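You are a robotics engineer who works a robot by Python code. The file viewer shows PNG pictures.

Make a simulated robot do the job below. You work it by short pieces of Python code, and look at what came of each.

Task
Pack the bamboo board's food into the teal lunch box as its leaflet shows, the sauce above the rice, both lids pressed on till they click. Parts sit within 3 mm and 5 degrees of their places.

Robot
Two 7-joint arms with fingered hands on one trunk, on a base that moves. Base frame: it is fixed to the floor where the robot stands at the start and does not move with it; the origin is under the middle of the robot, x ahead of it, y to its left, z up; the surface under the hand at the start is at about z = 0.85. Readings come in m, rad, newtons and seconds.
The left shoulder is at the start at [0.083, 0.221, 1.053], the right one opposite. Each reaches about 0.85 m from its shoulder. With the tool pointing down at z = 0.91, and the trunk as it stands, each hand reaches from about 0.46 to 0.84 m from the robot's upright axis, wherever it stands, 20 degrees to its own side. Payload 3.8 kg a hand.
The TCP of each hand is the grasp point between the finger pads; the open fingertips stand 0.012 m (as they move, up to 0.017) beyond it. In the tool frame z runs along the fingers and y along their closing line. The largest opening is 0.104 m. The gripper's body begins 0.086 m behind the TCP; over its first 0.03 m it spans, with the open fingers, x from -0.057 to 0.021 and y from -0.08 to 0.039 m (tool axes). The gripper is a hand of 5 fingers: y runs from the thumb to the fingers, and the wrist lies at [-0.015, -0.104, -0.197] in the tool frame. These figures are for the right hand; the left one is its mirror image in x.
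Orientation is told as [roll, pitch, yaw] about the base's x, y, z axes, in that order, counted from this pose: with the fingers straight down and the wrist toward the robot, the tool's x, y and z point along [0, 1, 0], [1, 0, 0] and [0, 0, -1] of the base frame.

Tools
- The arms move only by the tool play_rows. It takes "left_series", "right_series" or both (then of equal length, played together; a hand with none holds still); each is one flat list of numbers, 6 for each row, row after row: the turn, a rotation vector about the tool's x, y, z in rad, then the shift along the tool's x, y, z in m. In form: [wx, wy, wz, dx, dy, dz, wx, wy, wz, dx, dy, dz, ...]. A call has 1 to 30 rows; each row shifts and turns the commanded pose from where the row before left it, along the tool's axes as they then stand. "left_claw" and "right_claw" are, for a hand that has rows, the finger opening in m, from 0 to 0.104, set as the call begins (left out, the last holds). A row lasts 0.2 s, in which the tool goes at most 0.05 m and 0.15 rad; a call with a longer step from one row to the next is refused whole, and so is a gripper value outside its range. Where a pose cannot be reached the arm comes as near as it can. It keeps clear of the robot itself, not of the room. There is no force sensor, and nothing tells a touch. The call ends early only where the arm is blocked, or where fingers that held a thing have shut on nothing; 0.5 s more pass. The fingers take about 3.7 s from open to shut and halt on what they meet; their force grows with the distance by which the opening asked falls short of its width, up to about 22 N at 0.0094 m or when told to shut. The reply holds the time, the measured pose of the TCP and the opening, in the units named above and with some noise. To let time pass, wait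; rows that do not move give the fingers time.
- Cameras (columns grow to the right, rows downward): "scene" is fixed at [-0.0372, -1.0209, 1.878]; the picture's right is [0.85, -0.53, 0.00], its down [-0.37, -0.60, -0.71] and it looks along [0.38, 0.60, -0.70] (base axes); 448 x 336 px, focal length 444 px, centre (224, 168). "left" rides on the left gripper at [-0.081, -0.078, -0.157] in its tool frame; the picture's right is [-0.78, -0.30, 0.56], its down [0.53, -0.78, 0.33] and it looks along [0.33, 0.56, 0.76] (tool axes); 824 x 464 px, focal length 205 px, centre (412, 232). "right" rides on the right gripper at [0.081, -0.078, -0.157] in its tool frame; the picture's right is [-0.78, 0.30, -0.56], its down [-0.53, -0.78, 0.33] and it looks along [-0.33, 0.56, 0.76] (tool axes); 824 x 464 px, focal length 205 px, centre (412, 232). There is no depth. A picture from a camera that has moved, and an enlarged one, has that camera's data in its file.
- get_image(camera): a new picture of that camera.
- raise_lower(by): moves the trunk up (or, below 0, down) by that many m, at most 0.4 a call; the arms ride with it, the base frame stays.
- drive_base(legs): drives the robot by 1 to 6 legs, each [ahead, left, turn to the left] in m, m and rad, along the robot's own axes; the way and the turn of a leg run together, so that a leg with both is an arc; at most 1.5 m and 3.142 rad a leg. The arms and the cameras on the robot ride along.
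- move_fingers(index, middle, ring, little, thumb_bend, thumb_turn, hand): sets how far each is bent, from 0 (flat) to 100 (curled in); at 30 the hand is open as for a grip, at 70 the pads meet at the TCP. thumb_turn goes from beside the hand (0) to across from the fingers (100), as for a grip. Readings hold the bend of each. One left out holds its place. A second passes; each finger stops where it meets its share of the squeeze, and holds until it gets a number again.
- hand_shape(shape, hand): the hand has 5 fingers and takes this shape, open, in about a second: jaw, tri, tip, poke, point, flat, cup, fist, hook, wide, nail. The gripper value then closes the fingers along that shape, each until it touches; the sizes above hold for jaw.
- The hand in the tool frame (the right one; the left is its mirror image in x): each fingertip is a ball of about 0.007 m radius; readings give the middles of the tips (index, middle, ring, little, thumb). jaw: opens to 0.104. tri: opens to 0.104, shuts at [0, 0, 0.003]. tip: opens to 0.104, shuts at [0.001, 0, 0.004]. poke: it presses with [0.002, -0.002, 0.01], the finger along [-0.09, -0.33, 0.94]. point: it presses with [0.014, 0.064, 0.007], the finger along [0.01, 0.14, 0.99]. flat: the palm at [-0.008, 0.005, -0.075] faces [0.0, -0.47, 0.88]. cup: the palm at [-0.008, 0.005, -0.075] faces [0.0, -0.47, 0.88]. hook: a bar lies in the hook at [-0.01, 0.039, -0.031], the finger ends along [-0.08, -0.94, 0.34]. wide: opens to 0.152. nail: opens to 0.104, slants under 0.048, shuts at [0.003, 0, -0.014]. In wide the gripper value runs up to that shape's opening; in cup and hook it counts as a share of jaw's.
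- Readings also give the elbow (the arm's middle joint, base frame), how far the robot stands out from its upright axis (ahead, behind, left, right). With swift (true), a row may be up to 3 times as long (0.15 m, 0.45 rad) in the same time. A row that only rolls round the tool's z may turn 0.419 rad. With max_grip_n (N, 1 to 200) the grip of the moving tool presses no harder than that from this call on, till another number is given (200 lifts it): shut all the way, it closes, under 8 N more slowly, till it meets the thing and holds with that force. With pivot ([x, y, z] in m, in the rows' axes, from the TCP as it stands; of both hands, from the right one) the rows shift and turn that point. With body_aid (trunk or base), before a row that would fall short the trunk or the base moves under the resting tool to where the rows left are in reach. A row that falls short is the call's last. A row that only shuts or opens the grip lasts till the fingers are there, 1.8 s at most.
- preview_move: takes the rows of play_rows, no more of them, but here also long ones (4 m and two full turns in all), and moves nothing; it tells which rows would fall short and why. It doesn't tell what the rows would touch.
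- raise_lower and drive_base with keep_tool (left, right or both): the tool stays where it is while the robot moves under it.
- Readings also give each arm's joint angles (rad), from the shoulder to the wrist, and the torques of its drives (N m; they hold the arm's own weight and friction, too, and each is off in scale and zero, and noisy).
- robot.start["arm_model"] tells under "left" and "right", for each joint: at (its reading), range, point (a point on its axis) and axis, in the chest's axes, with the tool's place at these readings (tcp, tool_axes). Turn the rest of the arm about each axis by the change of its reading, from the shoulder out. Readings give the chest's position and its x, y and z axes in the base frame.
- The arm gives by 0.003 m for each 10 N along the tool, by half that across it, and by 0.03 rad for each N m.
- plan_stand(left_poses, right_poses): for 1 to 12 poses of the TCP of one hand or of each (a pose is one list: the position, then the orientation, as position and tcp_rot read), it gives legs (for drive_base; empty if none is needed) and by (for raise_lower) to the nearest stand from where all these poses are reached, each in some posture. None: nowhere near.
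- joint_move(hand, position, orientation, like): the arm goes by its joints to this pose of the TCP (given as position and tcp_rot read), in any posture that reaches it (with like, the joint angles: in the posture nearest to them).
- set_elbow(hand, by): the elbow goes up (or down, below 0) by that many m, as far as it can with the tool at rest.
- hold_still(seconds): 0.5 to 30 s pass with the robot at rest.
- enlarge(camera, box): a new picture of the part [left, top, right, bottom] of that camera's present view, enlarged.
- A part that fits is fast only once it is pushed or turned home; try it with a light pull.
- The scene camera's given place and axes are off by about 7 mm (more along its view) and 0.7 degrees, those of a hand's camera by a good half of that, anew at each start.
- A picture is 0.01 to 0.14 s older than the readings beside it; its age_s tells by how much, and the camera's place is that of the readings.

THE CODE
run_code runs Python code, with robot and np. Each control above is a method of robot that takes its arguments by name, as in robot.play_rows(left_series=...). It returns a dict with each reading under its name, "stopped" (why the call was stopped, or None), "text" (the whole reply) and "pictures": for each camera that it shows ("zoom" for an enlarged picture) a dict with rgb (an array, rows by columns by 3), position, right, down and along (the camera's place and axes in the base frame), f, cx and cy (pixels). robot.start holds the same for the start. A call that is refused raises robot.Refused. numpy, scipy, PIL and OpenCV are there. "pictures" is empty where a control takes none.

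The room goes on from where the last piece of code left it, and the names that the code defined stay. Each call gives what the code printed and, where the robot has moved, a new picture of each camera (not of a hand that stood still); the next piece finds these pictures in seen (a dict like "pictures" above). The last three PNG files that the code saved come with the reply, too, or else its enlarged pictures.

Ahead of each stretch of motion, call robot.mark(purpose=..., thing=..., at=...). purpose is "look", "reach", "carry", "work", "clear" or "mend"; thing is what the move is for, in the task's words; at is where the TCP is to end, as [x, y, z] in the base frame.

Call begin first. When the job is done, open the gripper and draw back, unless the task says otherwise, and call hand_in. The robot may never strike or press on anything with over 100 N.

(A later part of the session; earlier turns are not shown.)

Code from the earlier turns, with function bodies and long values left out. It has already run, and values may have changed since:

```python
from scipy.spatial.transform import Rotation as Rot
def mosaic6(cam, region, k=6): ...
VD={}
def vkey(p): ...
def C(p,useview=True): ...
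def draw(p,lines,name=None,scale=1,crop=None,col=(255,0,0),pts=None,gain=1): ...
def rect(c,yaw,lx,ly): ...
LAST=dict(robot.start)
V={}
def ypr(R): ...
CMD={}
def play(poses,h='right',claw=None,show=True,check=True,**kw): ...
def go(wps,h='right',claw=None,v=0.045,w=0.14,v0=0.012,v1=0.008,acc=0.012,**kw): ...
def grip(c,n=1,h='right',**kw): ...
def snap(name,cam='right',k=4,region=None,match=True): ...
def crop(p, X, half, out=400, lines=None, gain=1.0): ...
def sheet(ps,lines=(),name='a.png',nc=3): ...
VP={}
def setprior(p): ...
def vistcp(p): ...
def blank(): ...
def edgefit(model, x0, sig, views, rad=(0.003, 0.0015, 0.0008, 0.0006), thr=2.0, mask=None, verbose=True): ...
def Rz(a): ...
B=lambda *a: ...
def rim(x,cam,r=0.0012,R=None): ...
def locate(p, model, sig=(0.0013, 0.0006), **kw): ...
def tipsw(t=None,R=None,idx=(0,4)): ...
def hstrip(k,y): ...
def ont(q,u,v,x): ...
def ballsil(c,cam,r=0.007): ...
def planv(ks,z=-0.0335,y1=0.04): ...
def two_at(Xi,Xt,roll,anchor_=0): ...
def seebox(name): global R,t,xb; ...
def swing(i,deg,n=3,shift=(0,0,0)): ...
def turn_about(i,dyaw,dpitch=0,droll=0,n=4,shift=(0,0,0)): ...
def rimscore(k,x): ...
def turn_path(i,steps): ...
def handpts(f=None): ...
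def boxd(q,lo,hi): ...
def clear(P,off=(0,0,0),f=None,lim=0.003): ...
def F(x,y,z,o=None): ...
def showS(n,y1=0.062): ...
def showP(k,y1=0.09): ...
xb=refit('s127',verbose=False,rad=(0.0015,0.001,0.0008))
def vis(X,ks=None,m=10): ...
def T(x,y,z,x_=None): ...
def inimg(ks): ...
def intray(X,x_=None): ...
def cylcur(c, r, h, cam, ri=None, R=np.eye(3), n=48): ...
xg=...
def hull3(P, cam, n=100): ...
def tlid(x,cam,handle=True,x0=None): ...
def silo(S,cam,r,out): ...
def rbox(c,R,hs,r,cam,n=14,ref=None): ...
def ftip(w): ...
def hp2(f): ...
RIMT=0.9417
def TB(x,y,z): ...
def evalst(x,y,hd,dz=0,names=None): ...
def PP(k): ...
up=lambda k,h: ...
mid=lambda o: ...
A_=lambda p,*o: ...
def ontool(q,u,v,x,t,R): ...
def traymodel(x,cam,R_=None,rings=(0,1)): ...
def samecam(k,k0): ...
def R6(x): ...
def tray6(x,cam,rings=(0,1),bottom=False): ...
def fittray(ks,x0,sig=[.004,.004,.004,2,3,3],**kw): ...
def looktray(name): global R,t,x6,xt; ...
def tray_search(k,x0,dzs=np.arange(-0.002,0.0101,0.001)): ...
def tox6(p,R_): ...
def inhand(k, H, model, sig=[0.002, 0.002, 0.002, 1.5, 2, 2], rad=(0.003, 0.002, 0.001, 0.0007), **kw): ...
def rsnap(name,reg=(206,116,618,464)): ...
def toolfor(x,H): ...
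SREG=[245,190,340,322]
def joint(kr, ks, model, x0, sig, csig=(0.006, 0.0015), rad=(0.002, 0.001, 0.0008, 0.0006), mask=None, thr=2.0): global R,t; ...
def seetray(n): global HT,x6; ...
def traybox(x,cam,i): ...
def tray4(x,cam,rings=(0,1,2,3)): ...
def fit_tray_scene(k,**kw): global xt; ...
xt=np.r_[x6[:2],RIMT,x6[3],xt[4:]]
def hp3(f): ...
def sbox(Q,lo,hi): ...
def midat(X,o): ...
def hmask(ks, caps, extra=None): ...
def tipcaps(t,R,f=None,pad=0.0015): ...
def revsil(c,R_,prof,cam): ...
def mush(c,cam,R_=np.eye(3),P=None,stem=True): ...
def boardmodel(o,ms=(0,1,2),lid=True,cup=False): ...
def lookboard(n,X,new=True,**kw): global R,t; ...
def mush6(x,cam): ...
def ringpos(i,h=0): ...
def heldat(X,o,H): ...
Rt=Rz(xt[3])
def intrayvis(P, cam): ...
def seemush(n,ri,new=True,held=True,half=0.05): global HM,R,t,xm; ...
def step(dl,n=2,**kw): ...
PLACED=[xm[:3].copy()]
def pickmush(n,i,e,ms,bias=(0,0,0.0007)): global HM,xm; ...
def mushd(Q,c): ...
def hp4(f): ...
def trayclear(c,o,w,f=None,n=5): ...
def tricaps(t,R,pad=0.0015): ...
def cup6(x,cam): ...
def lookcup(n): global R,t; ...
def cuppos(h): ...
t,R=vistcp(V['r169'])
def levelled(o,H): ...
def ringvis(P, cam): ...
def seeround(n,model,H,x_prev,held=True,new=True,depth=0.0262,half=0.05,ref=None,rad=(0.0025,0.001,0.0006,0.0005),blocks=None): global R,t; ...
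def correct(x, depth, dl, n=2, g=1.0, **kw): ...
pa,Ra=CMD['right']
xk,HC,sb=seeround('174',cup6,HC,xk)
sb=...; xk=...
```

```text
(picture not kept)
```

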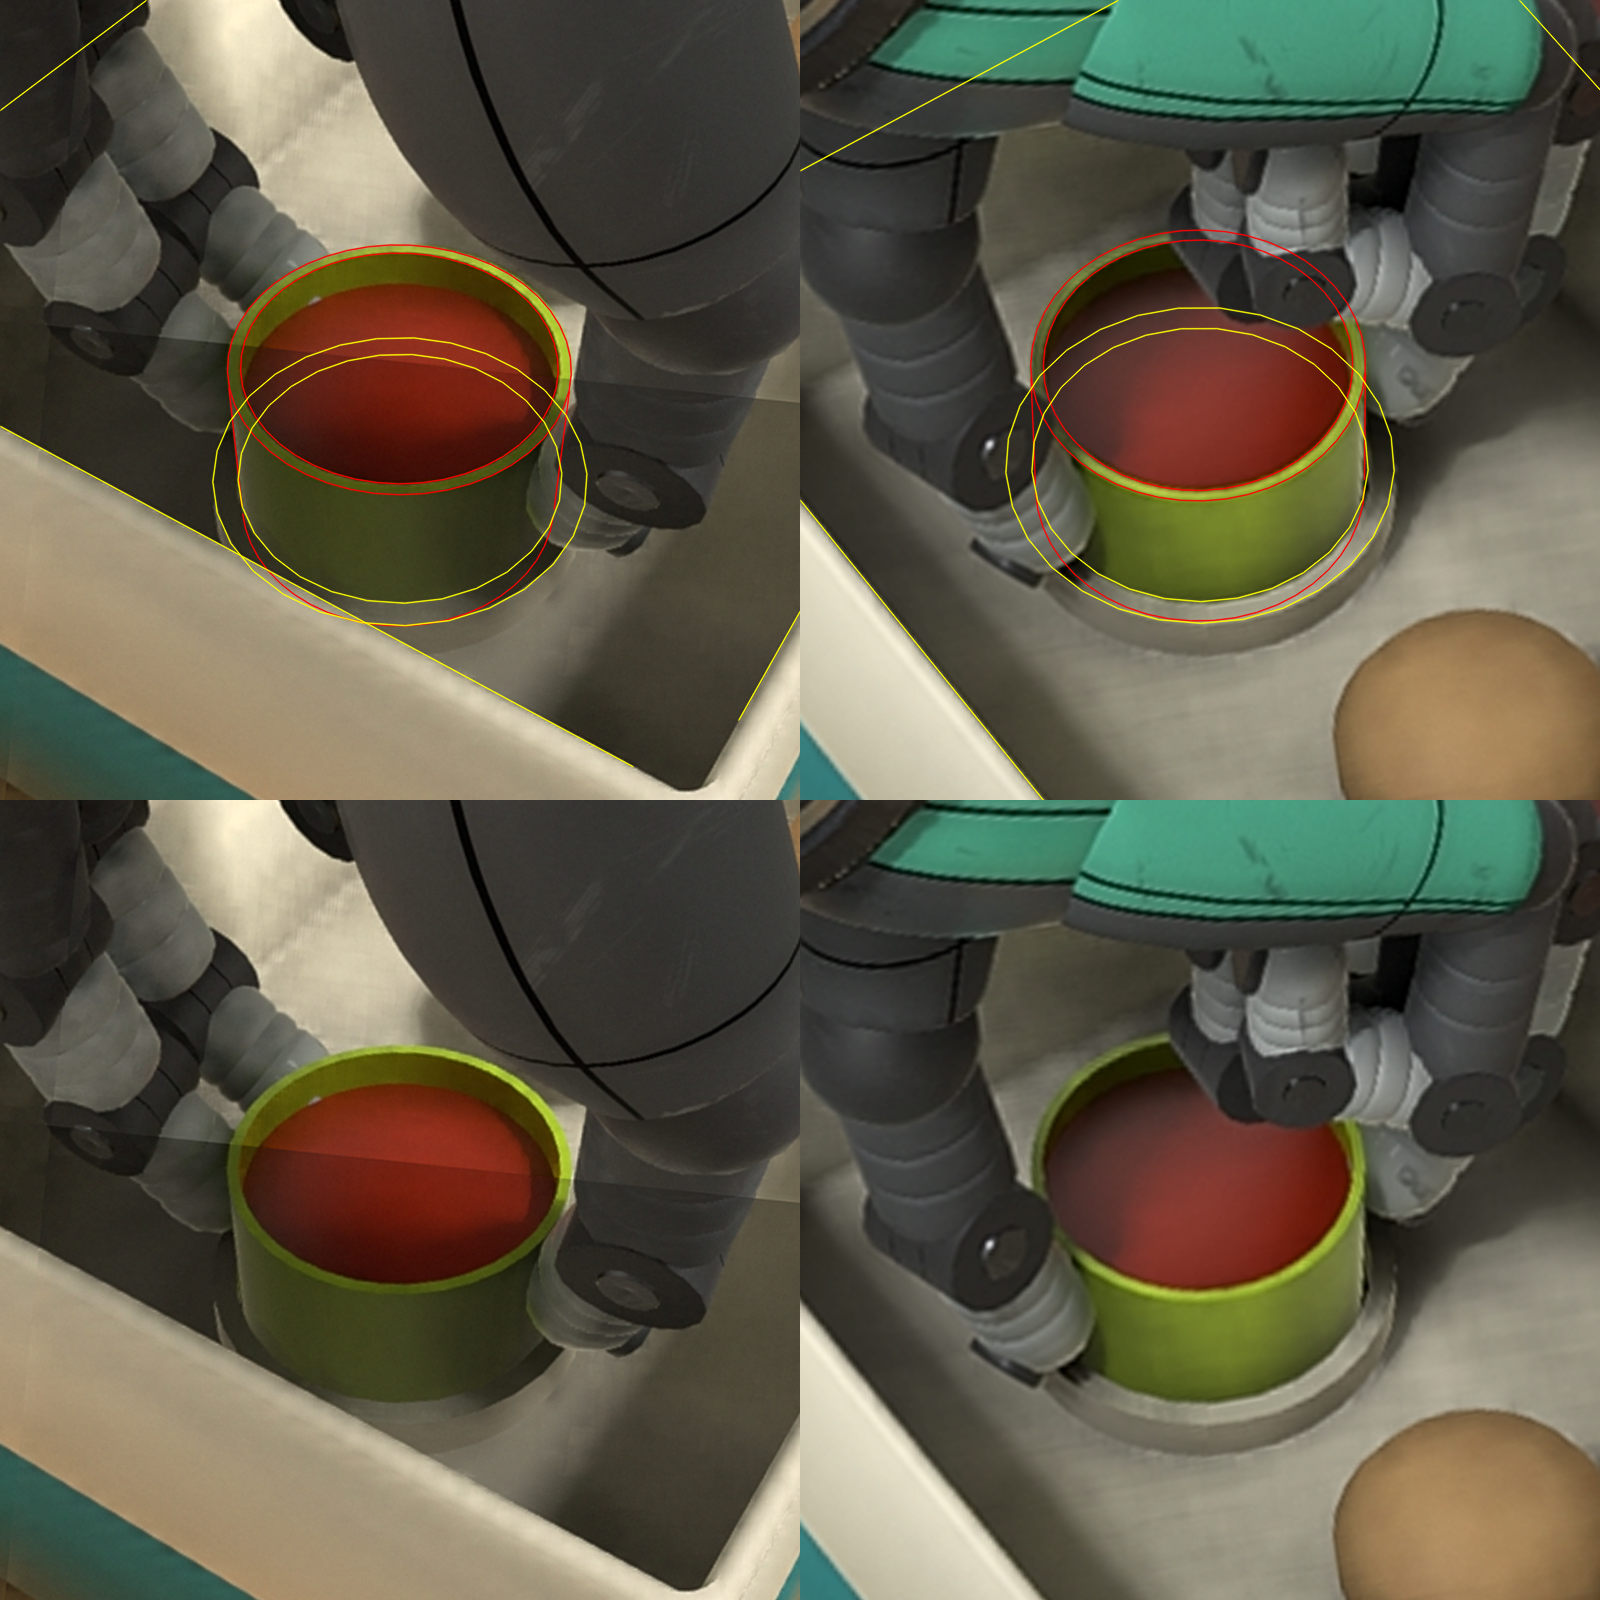

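```python
robot.mark(purpose='clear',thing='sauce cup',at=[0.48,-0.46,0.99])
pa,Ra=CMD['right']; play([(pa+Rt@[-0.0012*s,0,0.0018*min(1,2*s)],Ra) for s in (0.3,0.7,1,1)],claw=0.053); print(LAST['right_fingertips'])
xk,_,sb=seeround('175',cup6,HC,xk,held=False)
# the leaflet's picture of the cup's lid
print(vis(np.array([0.88,-0.1,0.95])))
```

```text
t 443.0 stopped: None | pos [0.4466, -0.5192, 0.9221] rpy [-10.6   0.1  -9.4] w 0.0521
   q [0.337, 2.199, -1.604, 1.677, 1.292, 0.264, 0.717] tau [1.67, 11.82, 2.3, -3.52, 0.32, 0.61, -0.01] elbow [0.2228, -0.3266, 1.3807] base [0.0766, 0.1276, 0.347] chest [0.064, 0.1219, 1.2411]
   rows 4 meas-cmd mm [-0.1 -0.7  0.3] deg [ 0.12 -0.08 -0.21]
[[0.0093, 0.0329, 0.0038], [-0.009, 0.0329, 0.0041], [-0.0249, -0.005, -0.0577], [-0.0366, -0.0075, -0.0644], [-0.0003, -0.0353, 0.0028]]
tray [ 0.4406 -0.5629  0.9417 -9.6748]
fit n [88] of [399] median mm 0.04
seen tcp [ 0.4478 -0.5183  0.922 ] [ -9.47   0.12 -10.54] | minus cmd [1.1 0.2 0.2] [ 0.04 -0.01 -0.15]
fit n [99, 81] of [136, 136] median mm 0.06
top off mm [-0.34  0.3   1.72] foot [-0.17  0.25  1.72] tilt [-0.1 -0.4] in hand [-0.7 -0.1 -5. ]
tips in tray [array([ 32.5,  53.7, -25.2]), array([ 32.5,  35.7, -22.1]), array([-35.7,  44.2, -22.3])]
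[('r1', np.float64(1.3), -165, 38, True), ('l1', np.float64(1.36), 164, 45, True), ('r2', np.float64(1.34), 176, 49, True), ('l2', np.float64(1.97), 137, 46, True), ('s1', np.float64(1.72), -135, 36, False), ('r3', np.float64(1.38), 164, 53, True), ('l3', np.float64(2.54), 131, 43, True), ('r4', np.float64(2.48), 158, 39, True), ('r7', np.float64(3.34), 140, 35, True), ('l7', np.float64(3.81), 131, 43, False), ('r0', np.float64(1.63), -165, 27, True), ('r13', np.float64(4.45), -162, 43, True), ('s13', np.float64(1.72), -135, 36, False), ('r14', np.float64(3.53), 158, 24, True), ('l14', np.float64(3.81), 131, 43, True), ('r16', np.float64(3.39), 152, 17, True), ('r21', np.float64(2.72), 145, 28, True), ('r58', np.float64(2.66), 124, 15, True), ('r130', np.float64(2.65), 166, 18, True), ('r131', np.float64(2.82), 166, 14, True), ('r132', np.float64(2.82), 166, 14, True), ('r133', np.float64(2.76), 167, 15, True), ('r134', np.float64(2.76), 167, 15, True), ('r135', np.float64(2.85), 167, 14, True), ('r136', np.float64(2.81), 167, 14, True), ('r137', np.float64(2.77), 166, 15, True), ('r138', np.float64(2.77), 166, 15, True), ('r144', np.float64(3.34), 131, 3, True), ('r145', np.float64(3.45), 131, -1, True), ('r146', np.float64(3.45), 131, -1, True), ('r147', np.float64(3.39), 131, 2, True), ('r152', np.float64(2.67), 125, 2, True), ('r153', np.float64(2.72), 125, 0, True), ('r154', np.float64(2.74), 125, 0, True), ('r159', np.float64(3.17), 130, 12, True), ('r160', np.float64(3.31), 130, 8, True), ('r161', np.float64(3.27), 129, 8, True), ('r166', np.float64(3.08), 116, 12, True), ('r167', np.float64(3.25), 116, 10, True), ('r168', np.float64(3.25), 116, 10, True), ('r169', np.float64(3.12), 116, 12, True)]
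at 443 s; pictures: scene, right, z.png, a.png
```

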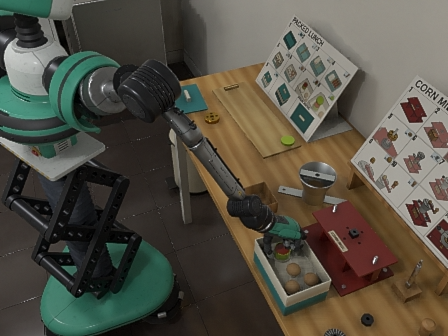

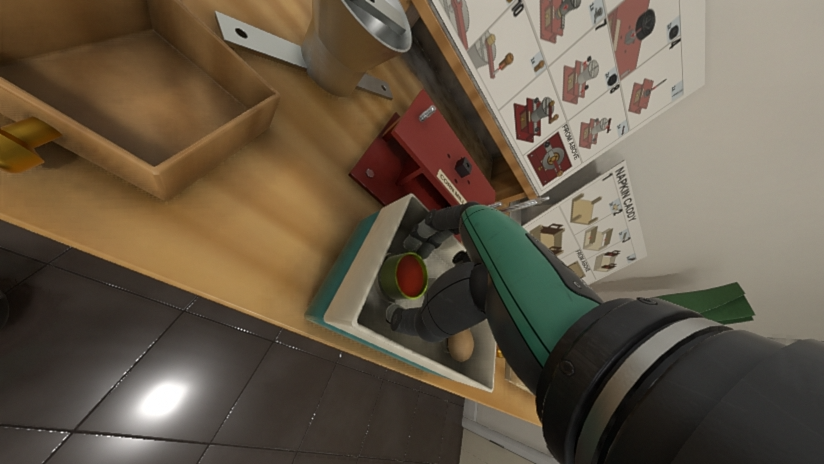

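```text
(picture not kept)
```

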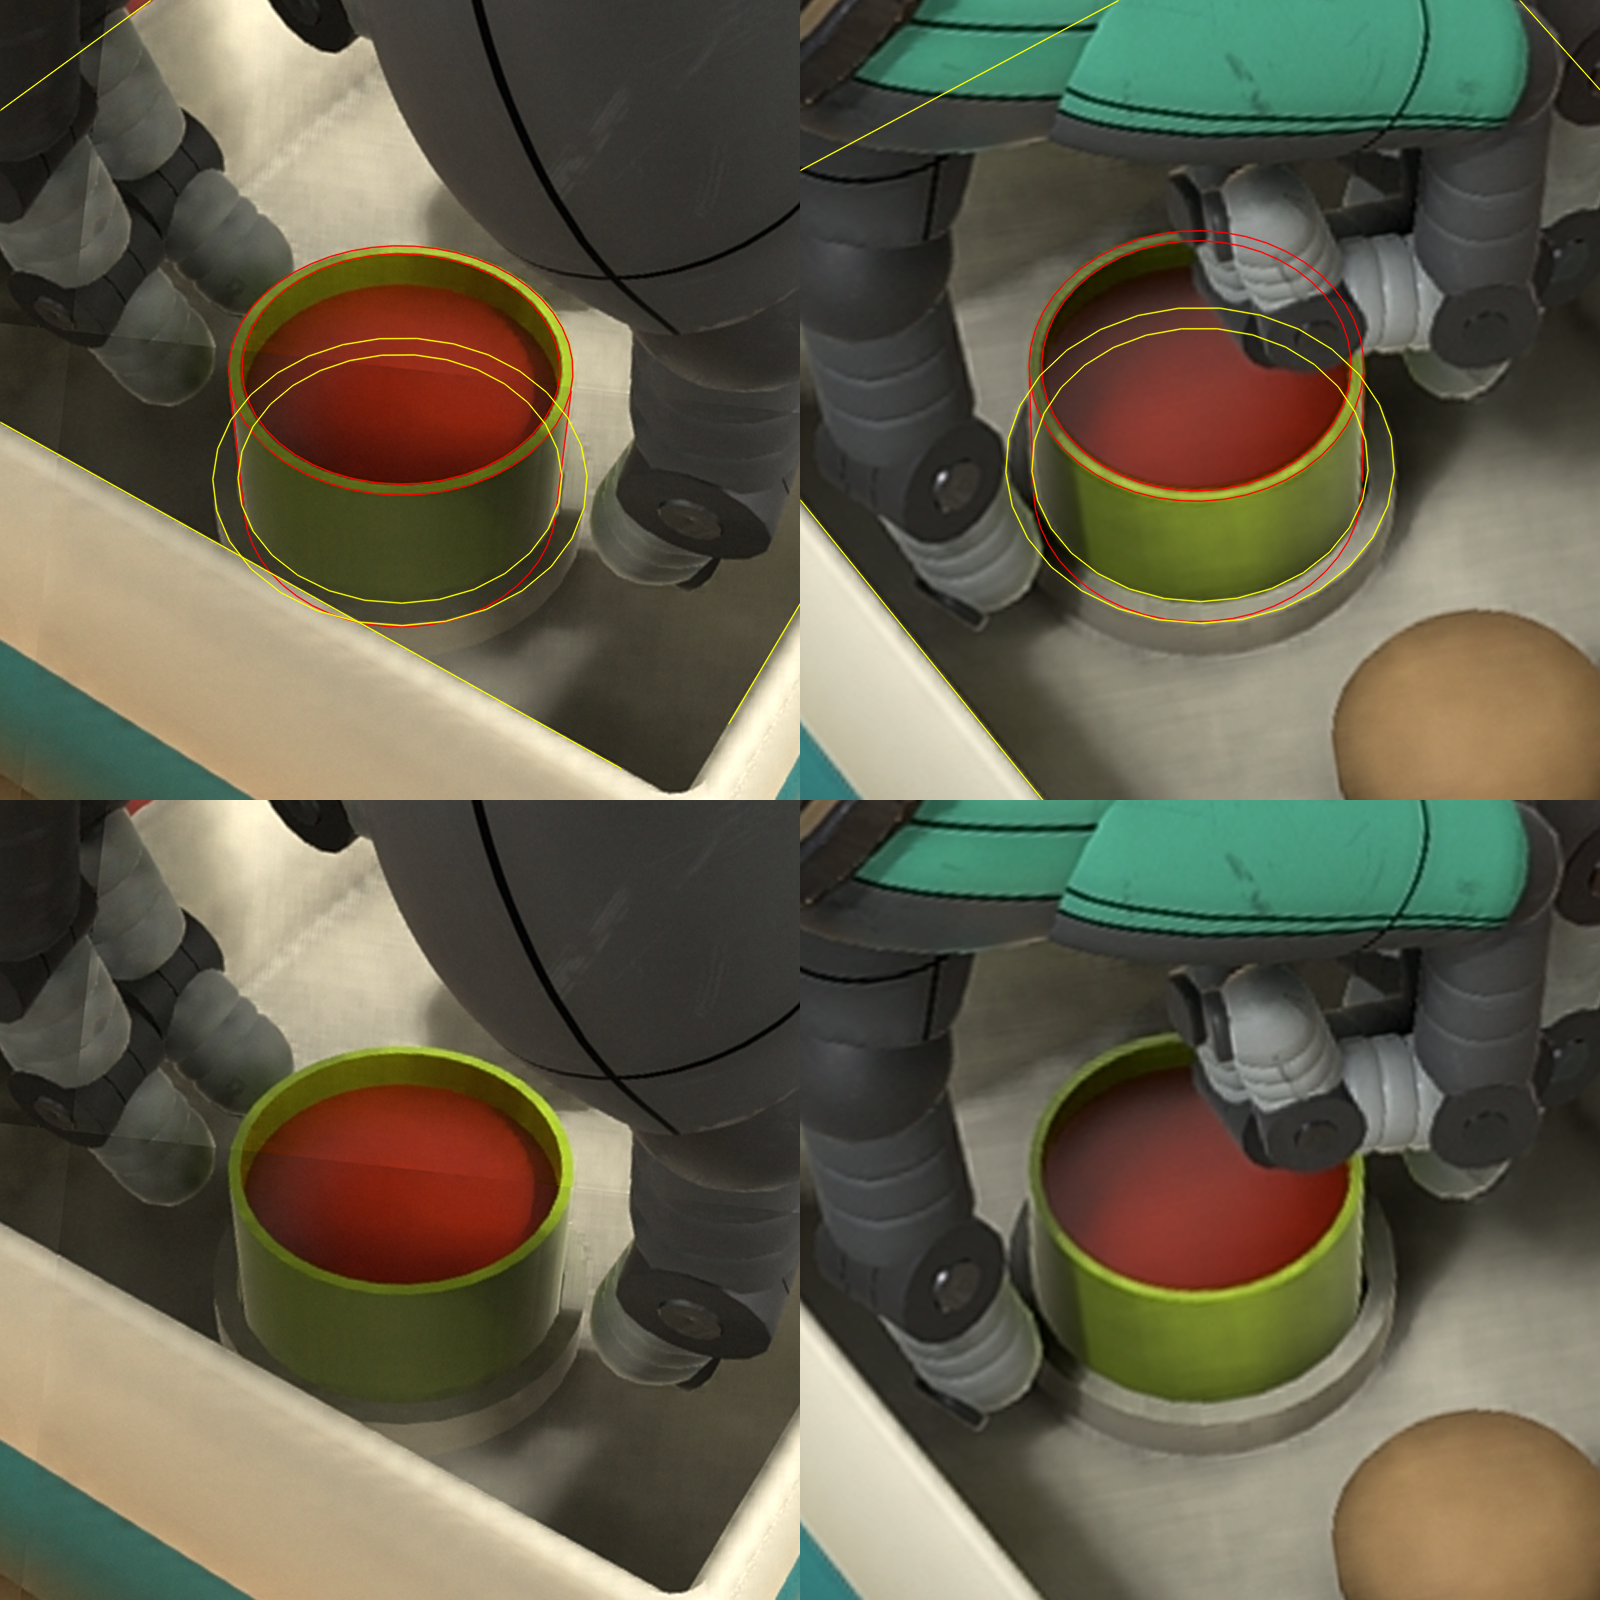

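```python
PLACED_T=[intray(a,np.r_[0.4397,-0.5627,RIMT,-9.505]) for a in PLACED]; CUP_T=intray(xk[:3])
pa,Ra=CMD['right']
go([(pa+[0,0.001,0.022],None),(pa+[0.012,0.022,0.056],None)],v=0.025,v0=0.005,v1=0.02,acc=0.006)
oG=(-9.5,0,0); gl=np.r_[xg[:2],xg[2]-xg[4]+0.011]+Rz(-9.5)@[0.0013,0,0]; offB=np.array([0.0016,0.0006,-0.0012])
robot.mark(purpose='reach',thing='green cup lid',at=[float(v) for v in gl.round(3)])
go([([0.53,-0.39,0.995],(-9.5,0,-7)),([0.68,-0.21,0.975],(-9.5,0,-1)),(gl+[-0.012,-0.01,0.05],oG),(gl+[0,0,0.016]-offB,oG)],claw=0.059,v0=0.02,v1=0.005)
print(LAST['right_fingertips'])
def lid6(x,cam): return cylcur(x[:3],xg[3],xg[4],cam,None,R6(x))
GREG=[250,110,325,170]
def looklid(n):
    global t,R
    snap('r'+n,region=(0,116,824,464)); V['s'+n]=mosaic6('scene',GREG); blank(); setprior(V['r'+n]); VD[vkey(V['r'+n])]=VP[vkey(V['r'+n])]; t,R=vistcp(V['r'+n])
    t,R=locate(V['r'+n],lambda o:lid6(np.r_[xg[:3],0,0,0],o),sig=(0.003,0.002),rad=(0.002,0.001,0.0005),mask=hmask(['r'+n],tricaps(t,R)),thr=1.2)
    tp=tipsw(t,R,(0,1,4)); Rh=Rz(ypr(R)[0]); print('tips from lid top',[((a-xg[:3])@Rh*1000).round(1) for a in tp],'tcp-target',((t-gl)*1000).round(1))
    sheet([draw(q,[lid6(np.r_[xg[:3],0,0,0],q['position']),[ballsil(a,q['position']) for a in tp]]) for q in [crop(V[k+n],xg[:3],0.055,850,gain=1.5) for k in 'rs']],nc=2); return t-gl
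e=looklid('176')
V['s176t']=mosaic6('scene',SREG); blank(); fit_tray_scene('s176t',rad=(0.002,0.001,0.0007),mask=hmask(['s176t'],[(a,a,0.02) for a in PLACED]+[(xk[:3]-[0,0,.01],)*2+(0.024,)]))
Rt=Rz(xt[3]); PLACED=[T(*a) for a in PLACED_T]
q=crop(V['s176t'],T(0,0,-0.04),0.125,900,gain=1.4); sheet([draw(q,[[mush(a,q['position'])[0] for a in PLACED],cup6(xk,q['position'])[:1],rim(xt,q['position']),rect(B(0,0,-0.046),Rz(xb[3]),0.12,0.18)])],name='b.png')
```

```text
t 444.5 stopped: None | pos [0.4607, -0.4948, 0.9783] rpy [-10.7   0.1  -9.4] w 0.0528
   q [0.202, 2.375, -1.478, 1.806, 1.223, 0.271, 0.887] tau [1.13, 11.01, 1.31, -4.06, 0.18, 0.4, 0.07] elbow [0.2274, -0.2871, 1.4279] base [0.0766, 0.1276, 0.347] chest [0.0652, 0.1223, 1.2415]
   rows 5 meas-cmd mm [2.  1.7 0.5] deg [ 0.12 -0.08 -0.26]
t 447.8 stopped: None | pos [0.7693, -0.1321, 0.8879] rpy [-0.3 -0.1 -9.6] w 0.0585
   q [0.578, 0.977, -0.511, 1.398, 0.628, -1.068, 0.754] tau [15.53, 7.28, 5.84, 1.9, -0.46, 0.63, 0.04] elbow [0.3586, -0.2551, 1.1003] base [0.0766, 0.1276, 0.347] chest [0.0652, 0.1221, 1.2419]
   rows 14 meas-cmd mm [-0.1  0.9  0.3] deg [-0.13 -0.11 -0.29]
[[0.0092, 0.0355, 0.0033], [-0.0091, 0.0363, 0.0034], [-0.0247, -0.007, -0.0554], [-0.0358, -0.0087, -0.062], [0.0003, -0.0379, 0.0032]]
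r176 {'L': 7, 'G': 0, 'C': 0, 'M': 15, 'D': 0, 'B': 0}
fit n [88] of [88] median mm 0.06
seen tcp [ 0.7695 -0.1318  0.8883] [-9.66 -0.11 -0.23] | minus cmd [0.1 1.2 0.7] [-0.16 -0.11 -0.23]
tips from lid top [array([35.3,  9.5, 16.2]), array([36.1, -8.8, 16.2]), array([-38.1,   0.6,  16.2])] tcp-target [-1.5  0.6 17.9]
fit n [138] of [360] median mm 0.04
tray [ 0.4411 -0.5629  0.9417 -9.8614]
at 448 s; pictures: scene, right, a.png, z.png, b.png
```

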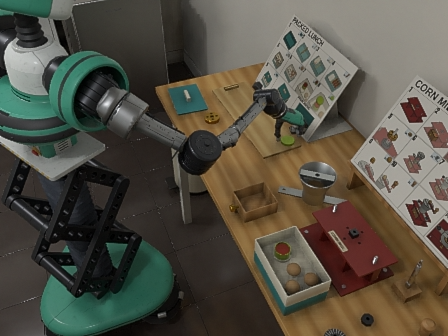

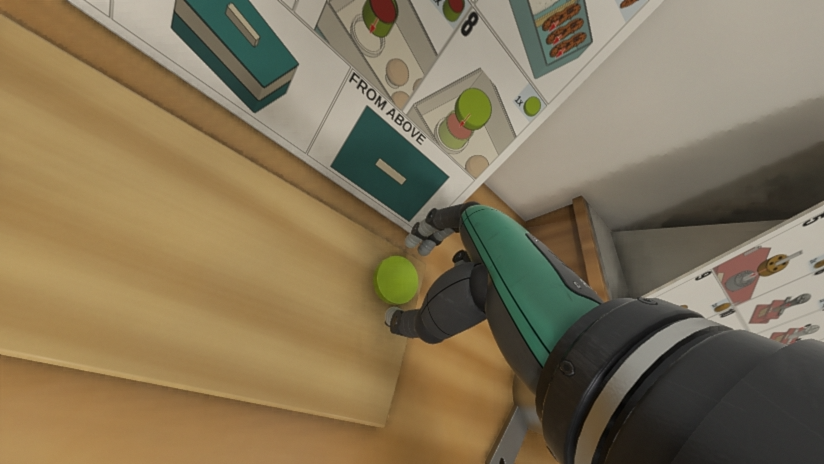

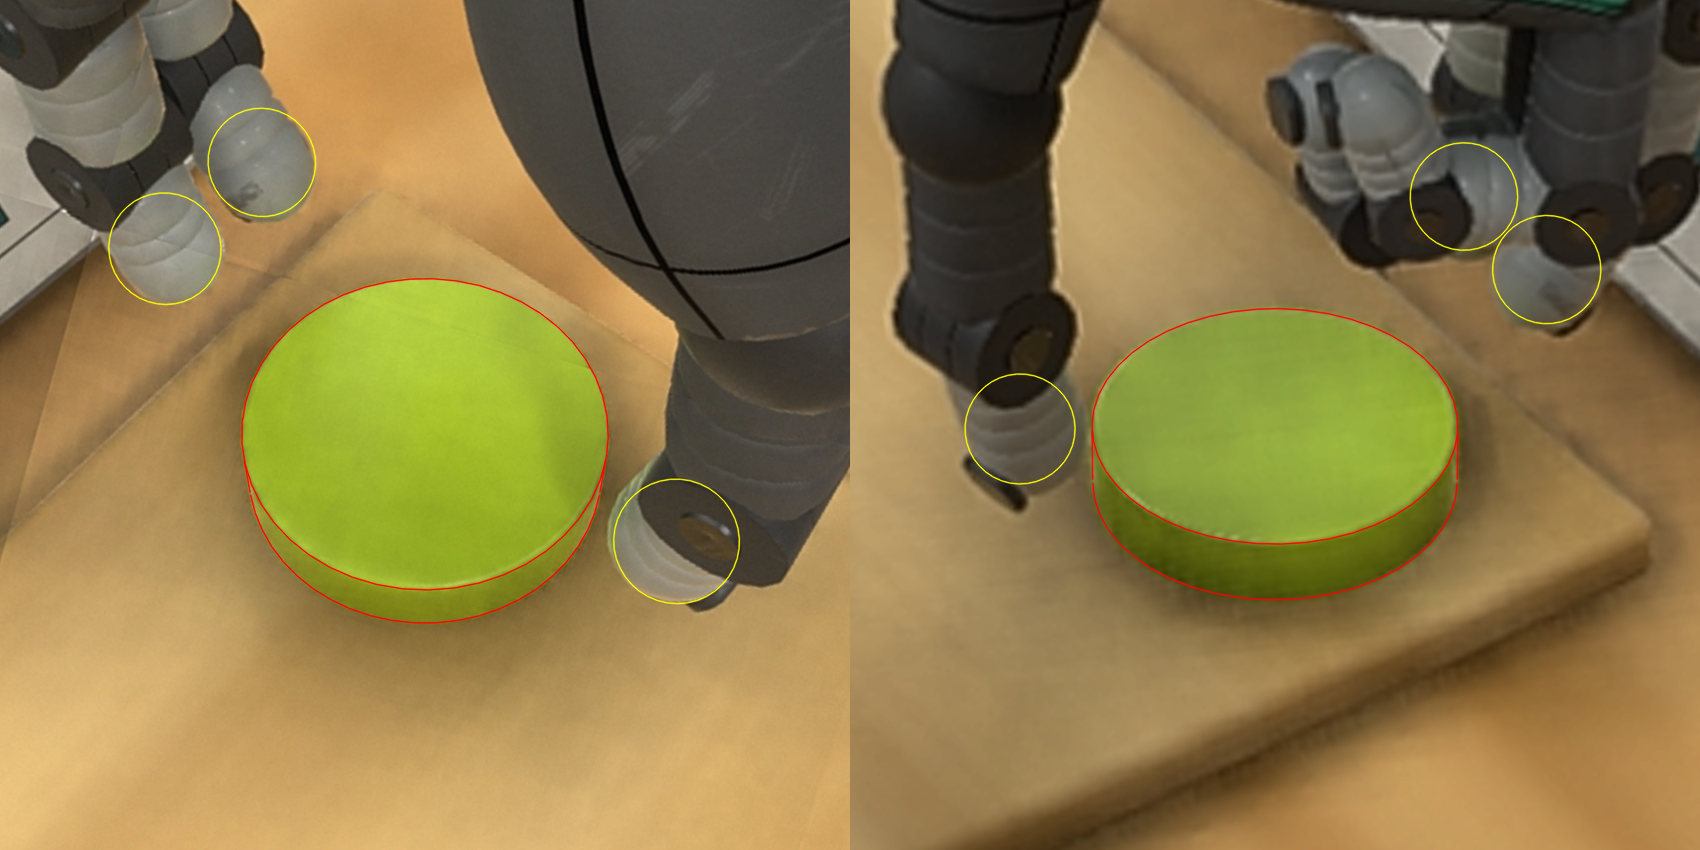

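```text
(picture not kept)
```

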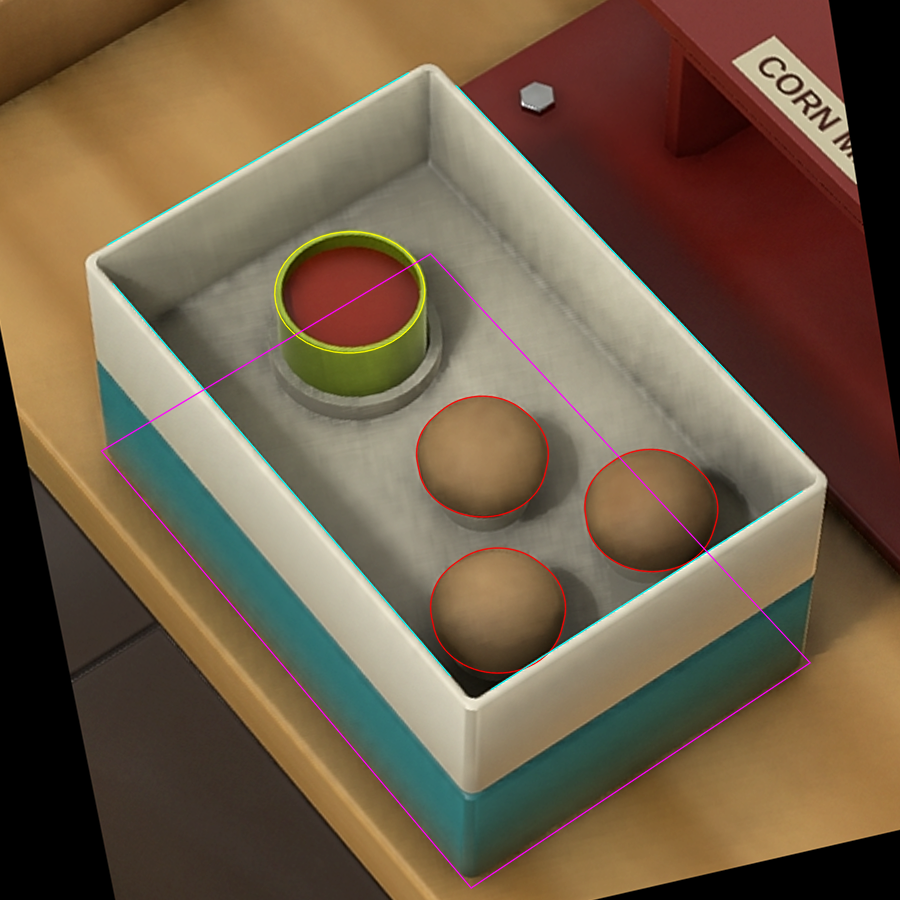

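```python
ims=[]
QS={}
for k,kr in [('s175','r175'),('s176','r176'),('r175','r175'),('r176','r176')]:
    t_,R_=vistcp(V[kr]); f=np.array(V[kr]['read']['right_fingertips']); q=crop(V[k],t_+R_@[-0.009,0.045,-0.02],0.04,800,gain=2.0); QS[k]=(q,t_,R_)
    P=[(a+f[1]-f[0],r) for n,a,r in hp2(f) if n in('index','iDIP','iPIP')]
    ims.append(draw(q,[[ballsil(t_+R_@a,q['position'],r) for a,r in P]]))
sheet(ims,nc=2)
```

```text
at 448 s; pictures: a.png
```

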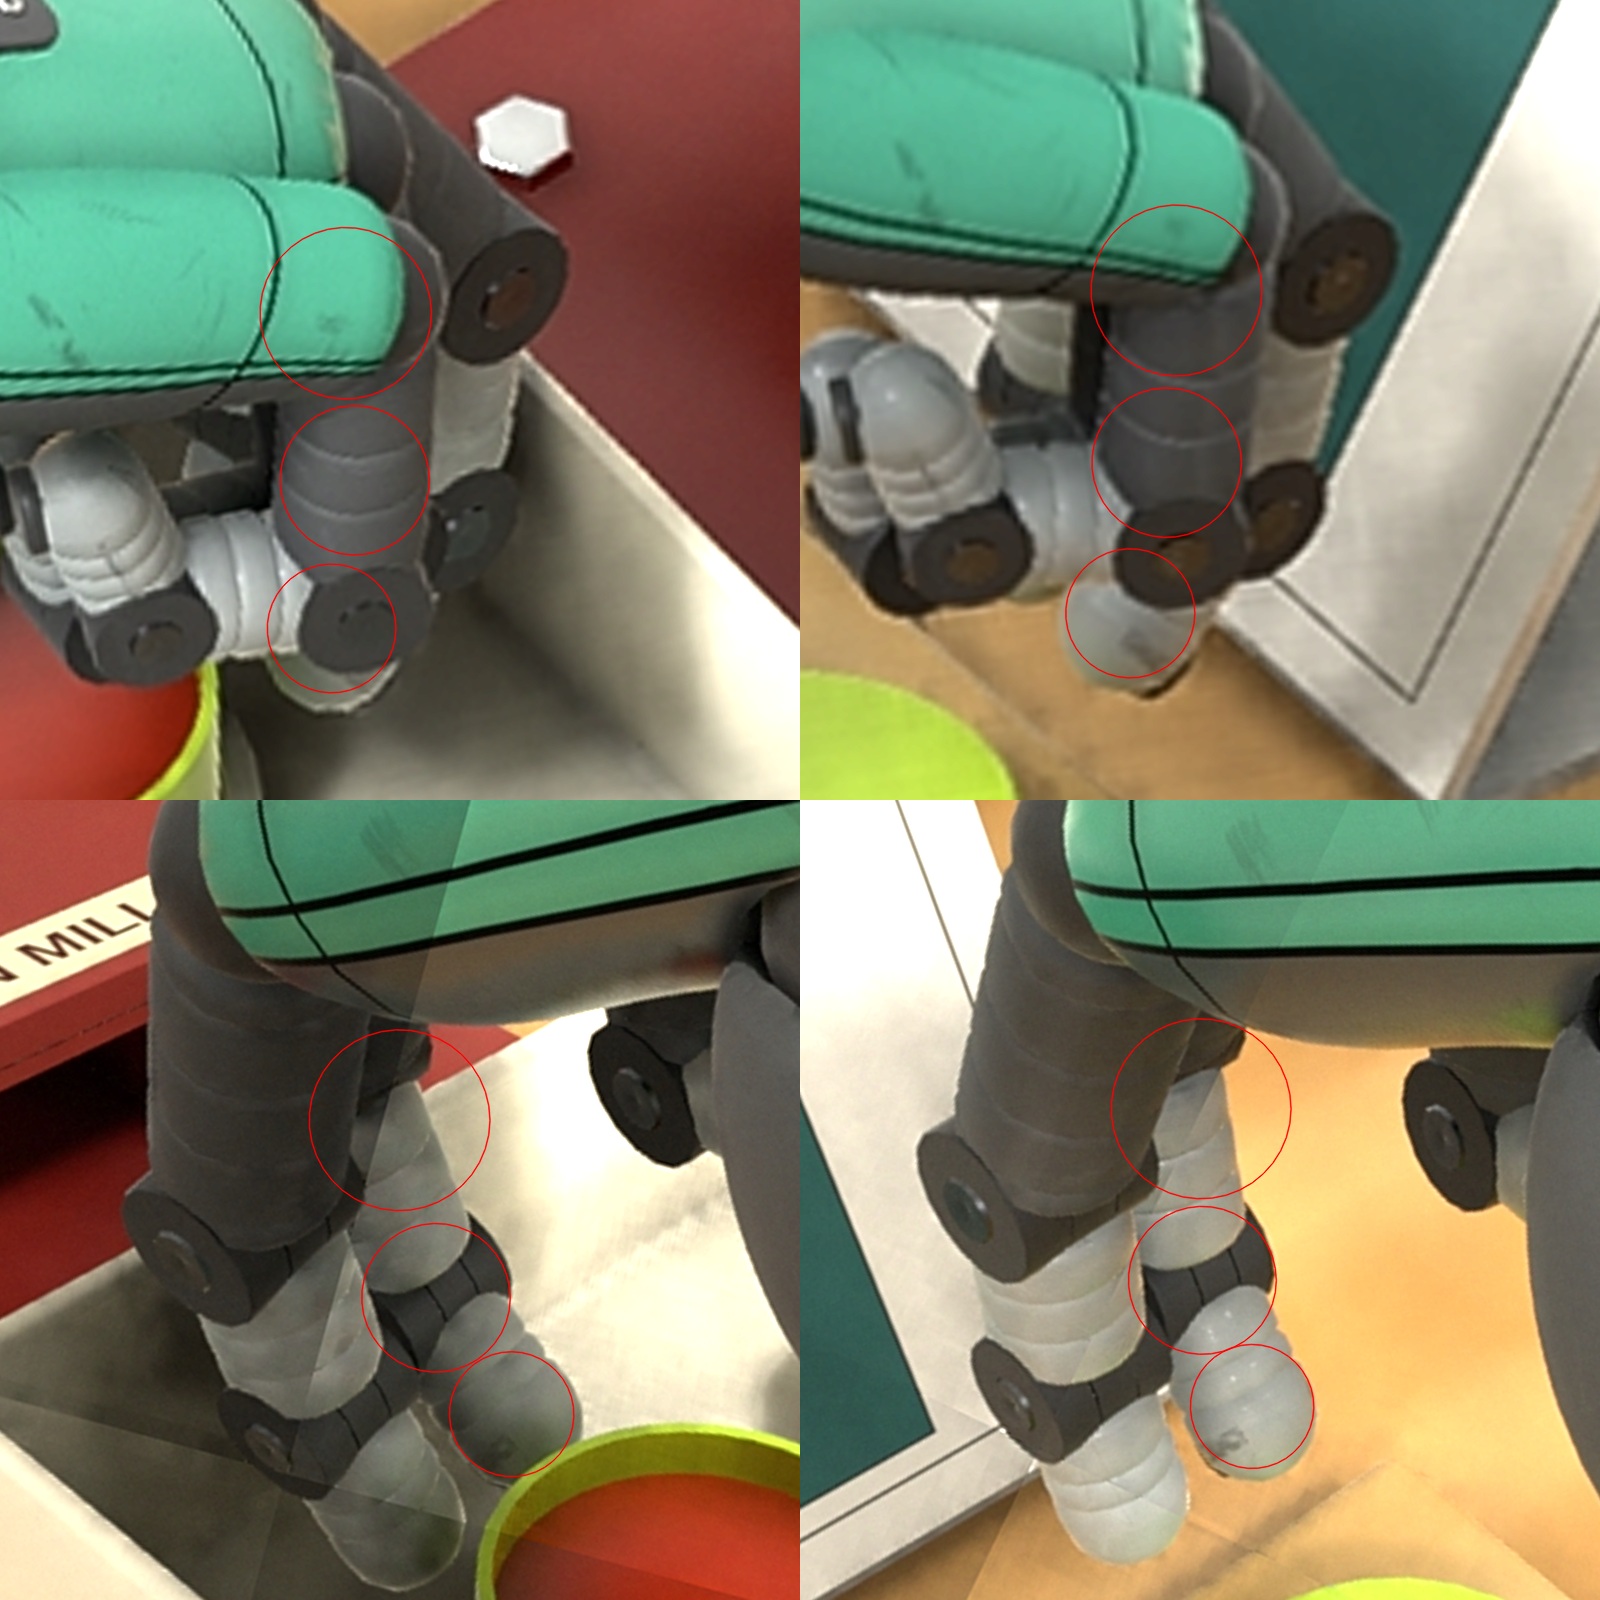

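```python
for k,pts in [('s175',[(508,295),(465,530)]),('s176',[(535,277),(468,520)])]:
    q,t_,R_=QS[k]
    for x_ in (-0.017,-0.02):
        print(k,x_,[ontool(q,u,v,x_,t_,R_).round(1) for u,v in pts])
```

```text
s175 -0.017 [array([-17. ,  54.4, -33.9]), array([-17. ,  45.4,  -7.2])]
s175 -0.02 [array([-20. ,  52.5, -37.2]), array([-20. ,  43.5, -10.6])]
s176 -0.017 [array([-17. ,  55.8, -35.9]), array([-17. ,  47.7,  -8.6])]
s176 -0.02 [array([-20. ,  53.7, -38.7]), array([-20. ,  45.6, -11.6])]
at 448 s; pictures: none, as the robot has not moved
```

```python
go([(CMD['right'][0]+[0.0008,-0.0004,-0.017],None)],v=0.008,v0=0.006,v1=0.002)
print(LAST['right_fingertips'])
def looklid(n):
    global t,R
    rsnap('r'+n); V['s'+n]=mosaic6('scene',GREG); blank(); t,R=vistcp(V['r'+n])
    t,R=locate(V['r'+n],lambda o:lid6(np.r_[xg[:3],0,0,0],o),sig=(0.003,0.002),rad=(0.002,0.001,0.0005),mask=hmask(['r'+n],tricaps(t,R)),thr=1.2)
    tp=tipsw(t,R,(0,1,4)); Rh=Rz(ypr(R)[0]); print('tips from lid top',[((a-xg[:3])@Rh*1000).round(1) for a in tp],'tcp-target',((t-gl)*1000).round(1))
    sheet([draw(q,[lid6(np.r_[xg[:3],0,0,0],q['position']),[ballsil(a,q['position']) for a in tp]]) for q in [crop(V[k+n],xg[:3],0.055,850,gain=1.5) for k in 'rs']],nc=2); return t-gl
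e=looklid('177')
```

```text
t 448.6 stopped: None | pos [0.771, -0.1335, 0.8719] rpy [-0.2 -0.1 -9.6] w 0.0585
   q [0.574, 0.953, -0.52, 1.354, 0.613, -1.03, 0.747] tau [15.9, 6.87, 5.54, 1.86, -0.26, 0.41, -0.06] elbow [0.3605, -0.2532, 1.0942] base [0.0766, 0.1276, 0.347] chest [0.0651, 0.1221, 1.2419]
   rows 3 meas-cmd mm [ 0.8 -0.1  1.3] deg [-0.13 -0.11 -0.17]
[[0.0092, 0.0355, 0.0033], [-0.0091, 0.0363, 0.0034], [-0.0247, -0.007, -0.0554], [-0.0358, -0.0087, -0.062], [0.0003, -0.0379, 0.0032]]
fit n [79] of [88] median mm 0.06
seen tcp [ 0.7721 -0.1332  0.8718] [-9.63 -0.1  -0.16] | minus cmd [1.9 0.2 1.2] [-0.13 -0.1  -0.16]
tips from lid top [array([38. ,  8.6, -0.3]), array([38.8, -9.7, -0.4]), array([-35.4,  -0.3,  -0.3])] tcp-target [ 1.1 -0.8  1.4]
at 449 s; pictures: scene, right, z.png, a.png
```

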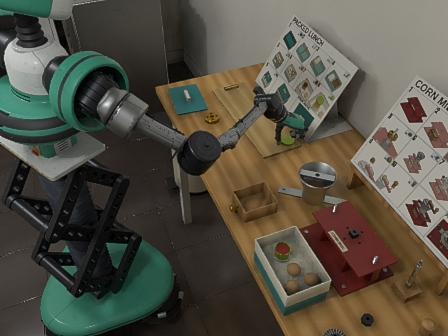

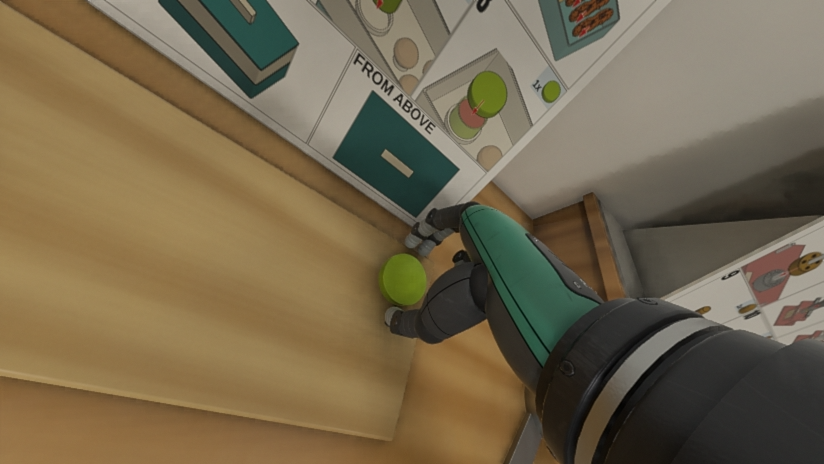

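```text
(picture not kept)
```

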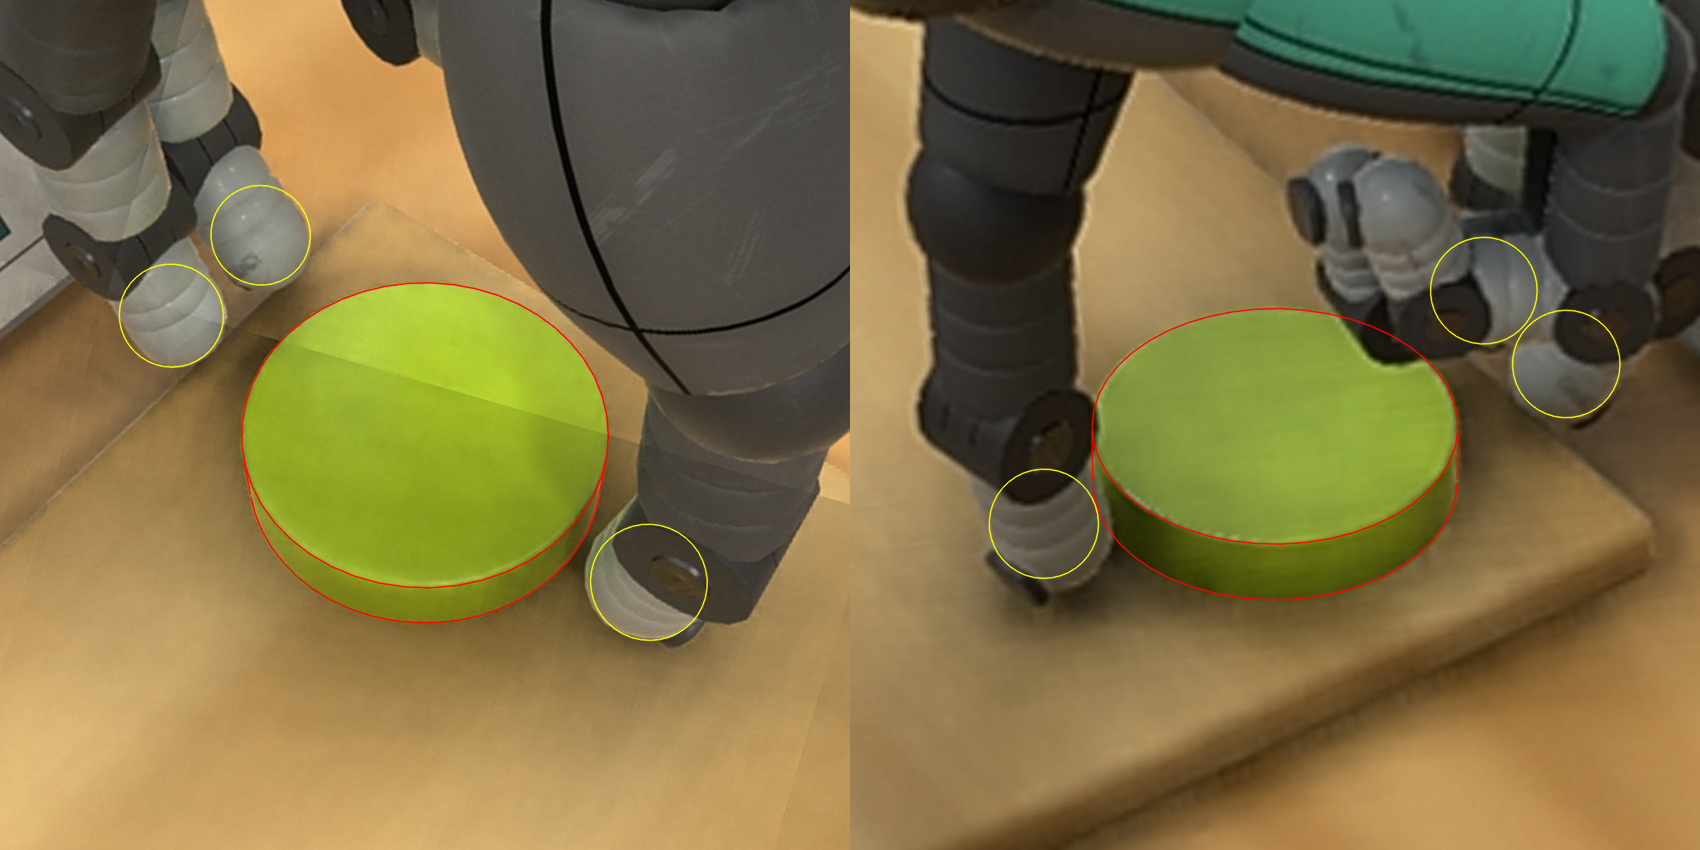

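```python
step(Rz(-9.5)@[-0.002,0.0004,-0.0012],1)
e=looklid('178'); print(LAST['right_fingertips'])
if -0.0005<e[2]<0.0011:
    grip(0.0,1,max_grip_n=6)
    rsnap('r179'); V['s179']=mosaic6('scene',GREG); blank(); samecam('r179','r178')
    ks=['r179','s179']; cams=[C(V[k])['position'] for k in ks]
    xd=edgefit(lambda x,j:lid6(x,cams[j]),np.r_[xg[:3],0,0,0],[.003]*3+[.01,3,3],[V[k] for k in ks],rad=(0.004,0.002,0.001,0.0005),mask=hmask(ks,tricaps(t,R)),thr=1.2); print(((xd[:3]-xg[:3])*1000).round(1),xd[3:].round(1))
    HG=(R.T@(xd[:3]-t),R.T@R6(xd)); print('in hand',(HG[0]*1000).round(1),[((a-xd[:3])@Rz(-9.5)*1000).round(1) for a in tipsw(t,R,(0,1,4))])
    sheet([draw(q,[lid6(xd,q['position']),[ballsil(a,q['position']) for a in tipsw(t,R,(0,1,4))]]) for q in [crop(V[k],xg[:3],0.055,850,gain=1.5) for k in ks]],nc=2)
```

```text
t 449.1 stopped: None | pos [0.7694, -0.1314, 0.8724] rpy [-0.3 -0.2 -9.6] w 0.0589
   q [0.569, 0.955, -0.52, 1.361, 0.609, -1.031, 0.754] tau [13.82, 6.22, 4.78, 1.84, -0.07, 0.29, 0.04] elbow [0.3559, -0.2506, 1.094] base [0.0766, 0.1276, 0.347] chest [0.0649, 0.122, 1.2419]
   rows 1 meas-cmd mm [1.1 1.3 3. ] deg [-0.13 -0.23 -0.29]
fit n [78] of [88] median mm 0.06
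seen tcp [ 0.7707 -0.1324  0.8717] [-9.68 -0.2  -0.29] | minus cmd [2.4 0.2 2.3] [-0.18 -0.2  -0.29]
tips from lid top [array([36.5,  9.1, -0.3]), array([37.3, -9.2, -0.4]), array([-36.9,   0.2,  -0.5])] tcp-target [-0.3 -0.   1.3]
[[0.0092, 0.0355, 0.0033], [-0.0091, 0.0363, 0.0034], [-0.0247, -0.007, -0.0554], [-0.0358, -0.0087, -0.062], [0.0003, -0.0379, 0.0032]]
at 449 s; pictures: scene, z.png, a.png
```

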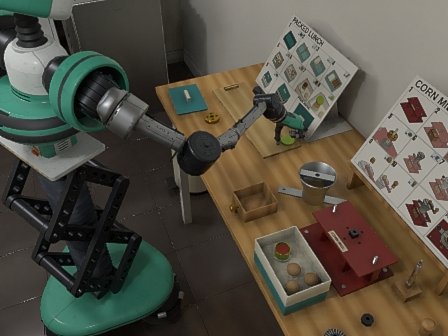

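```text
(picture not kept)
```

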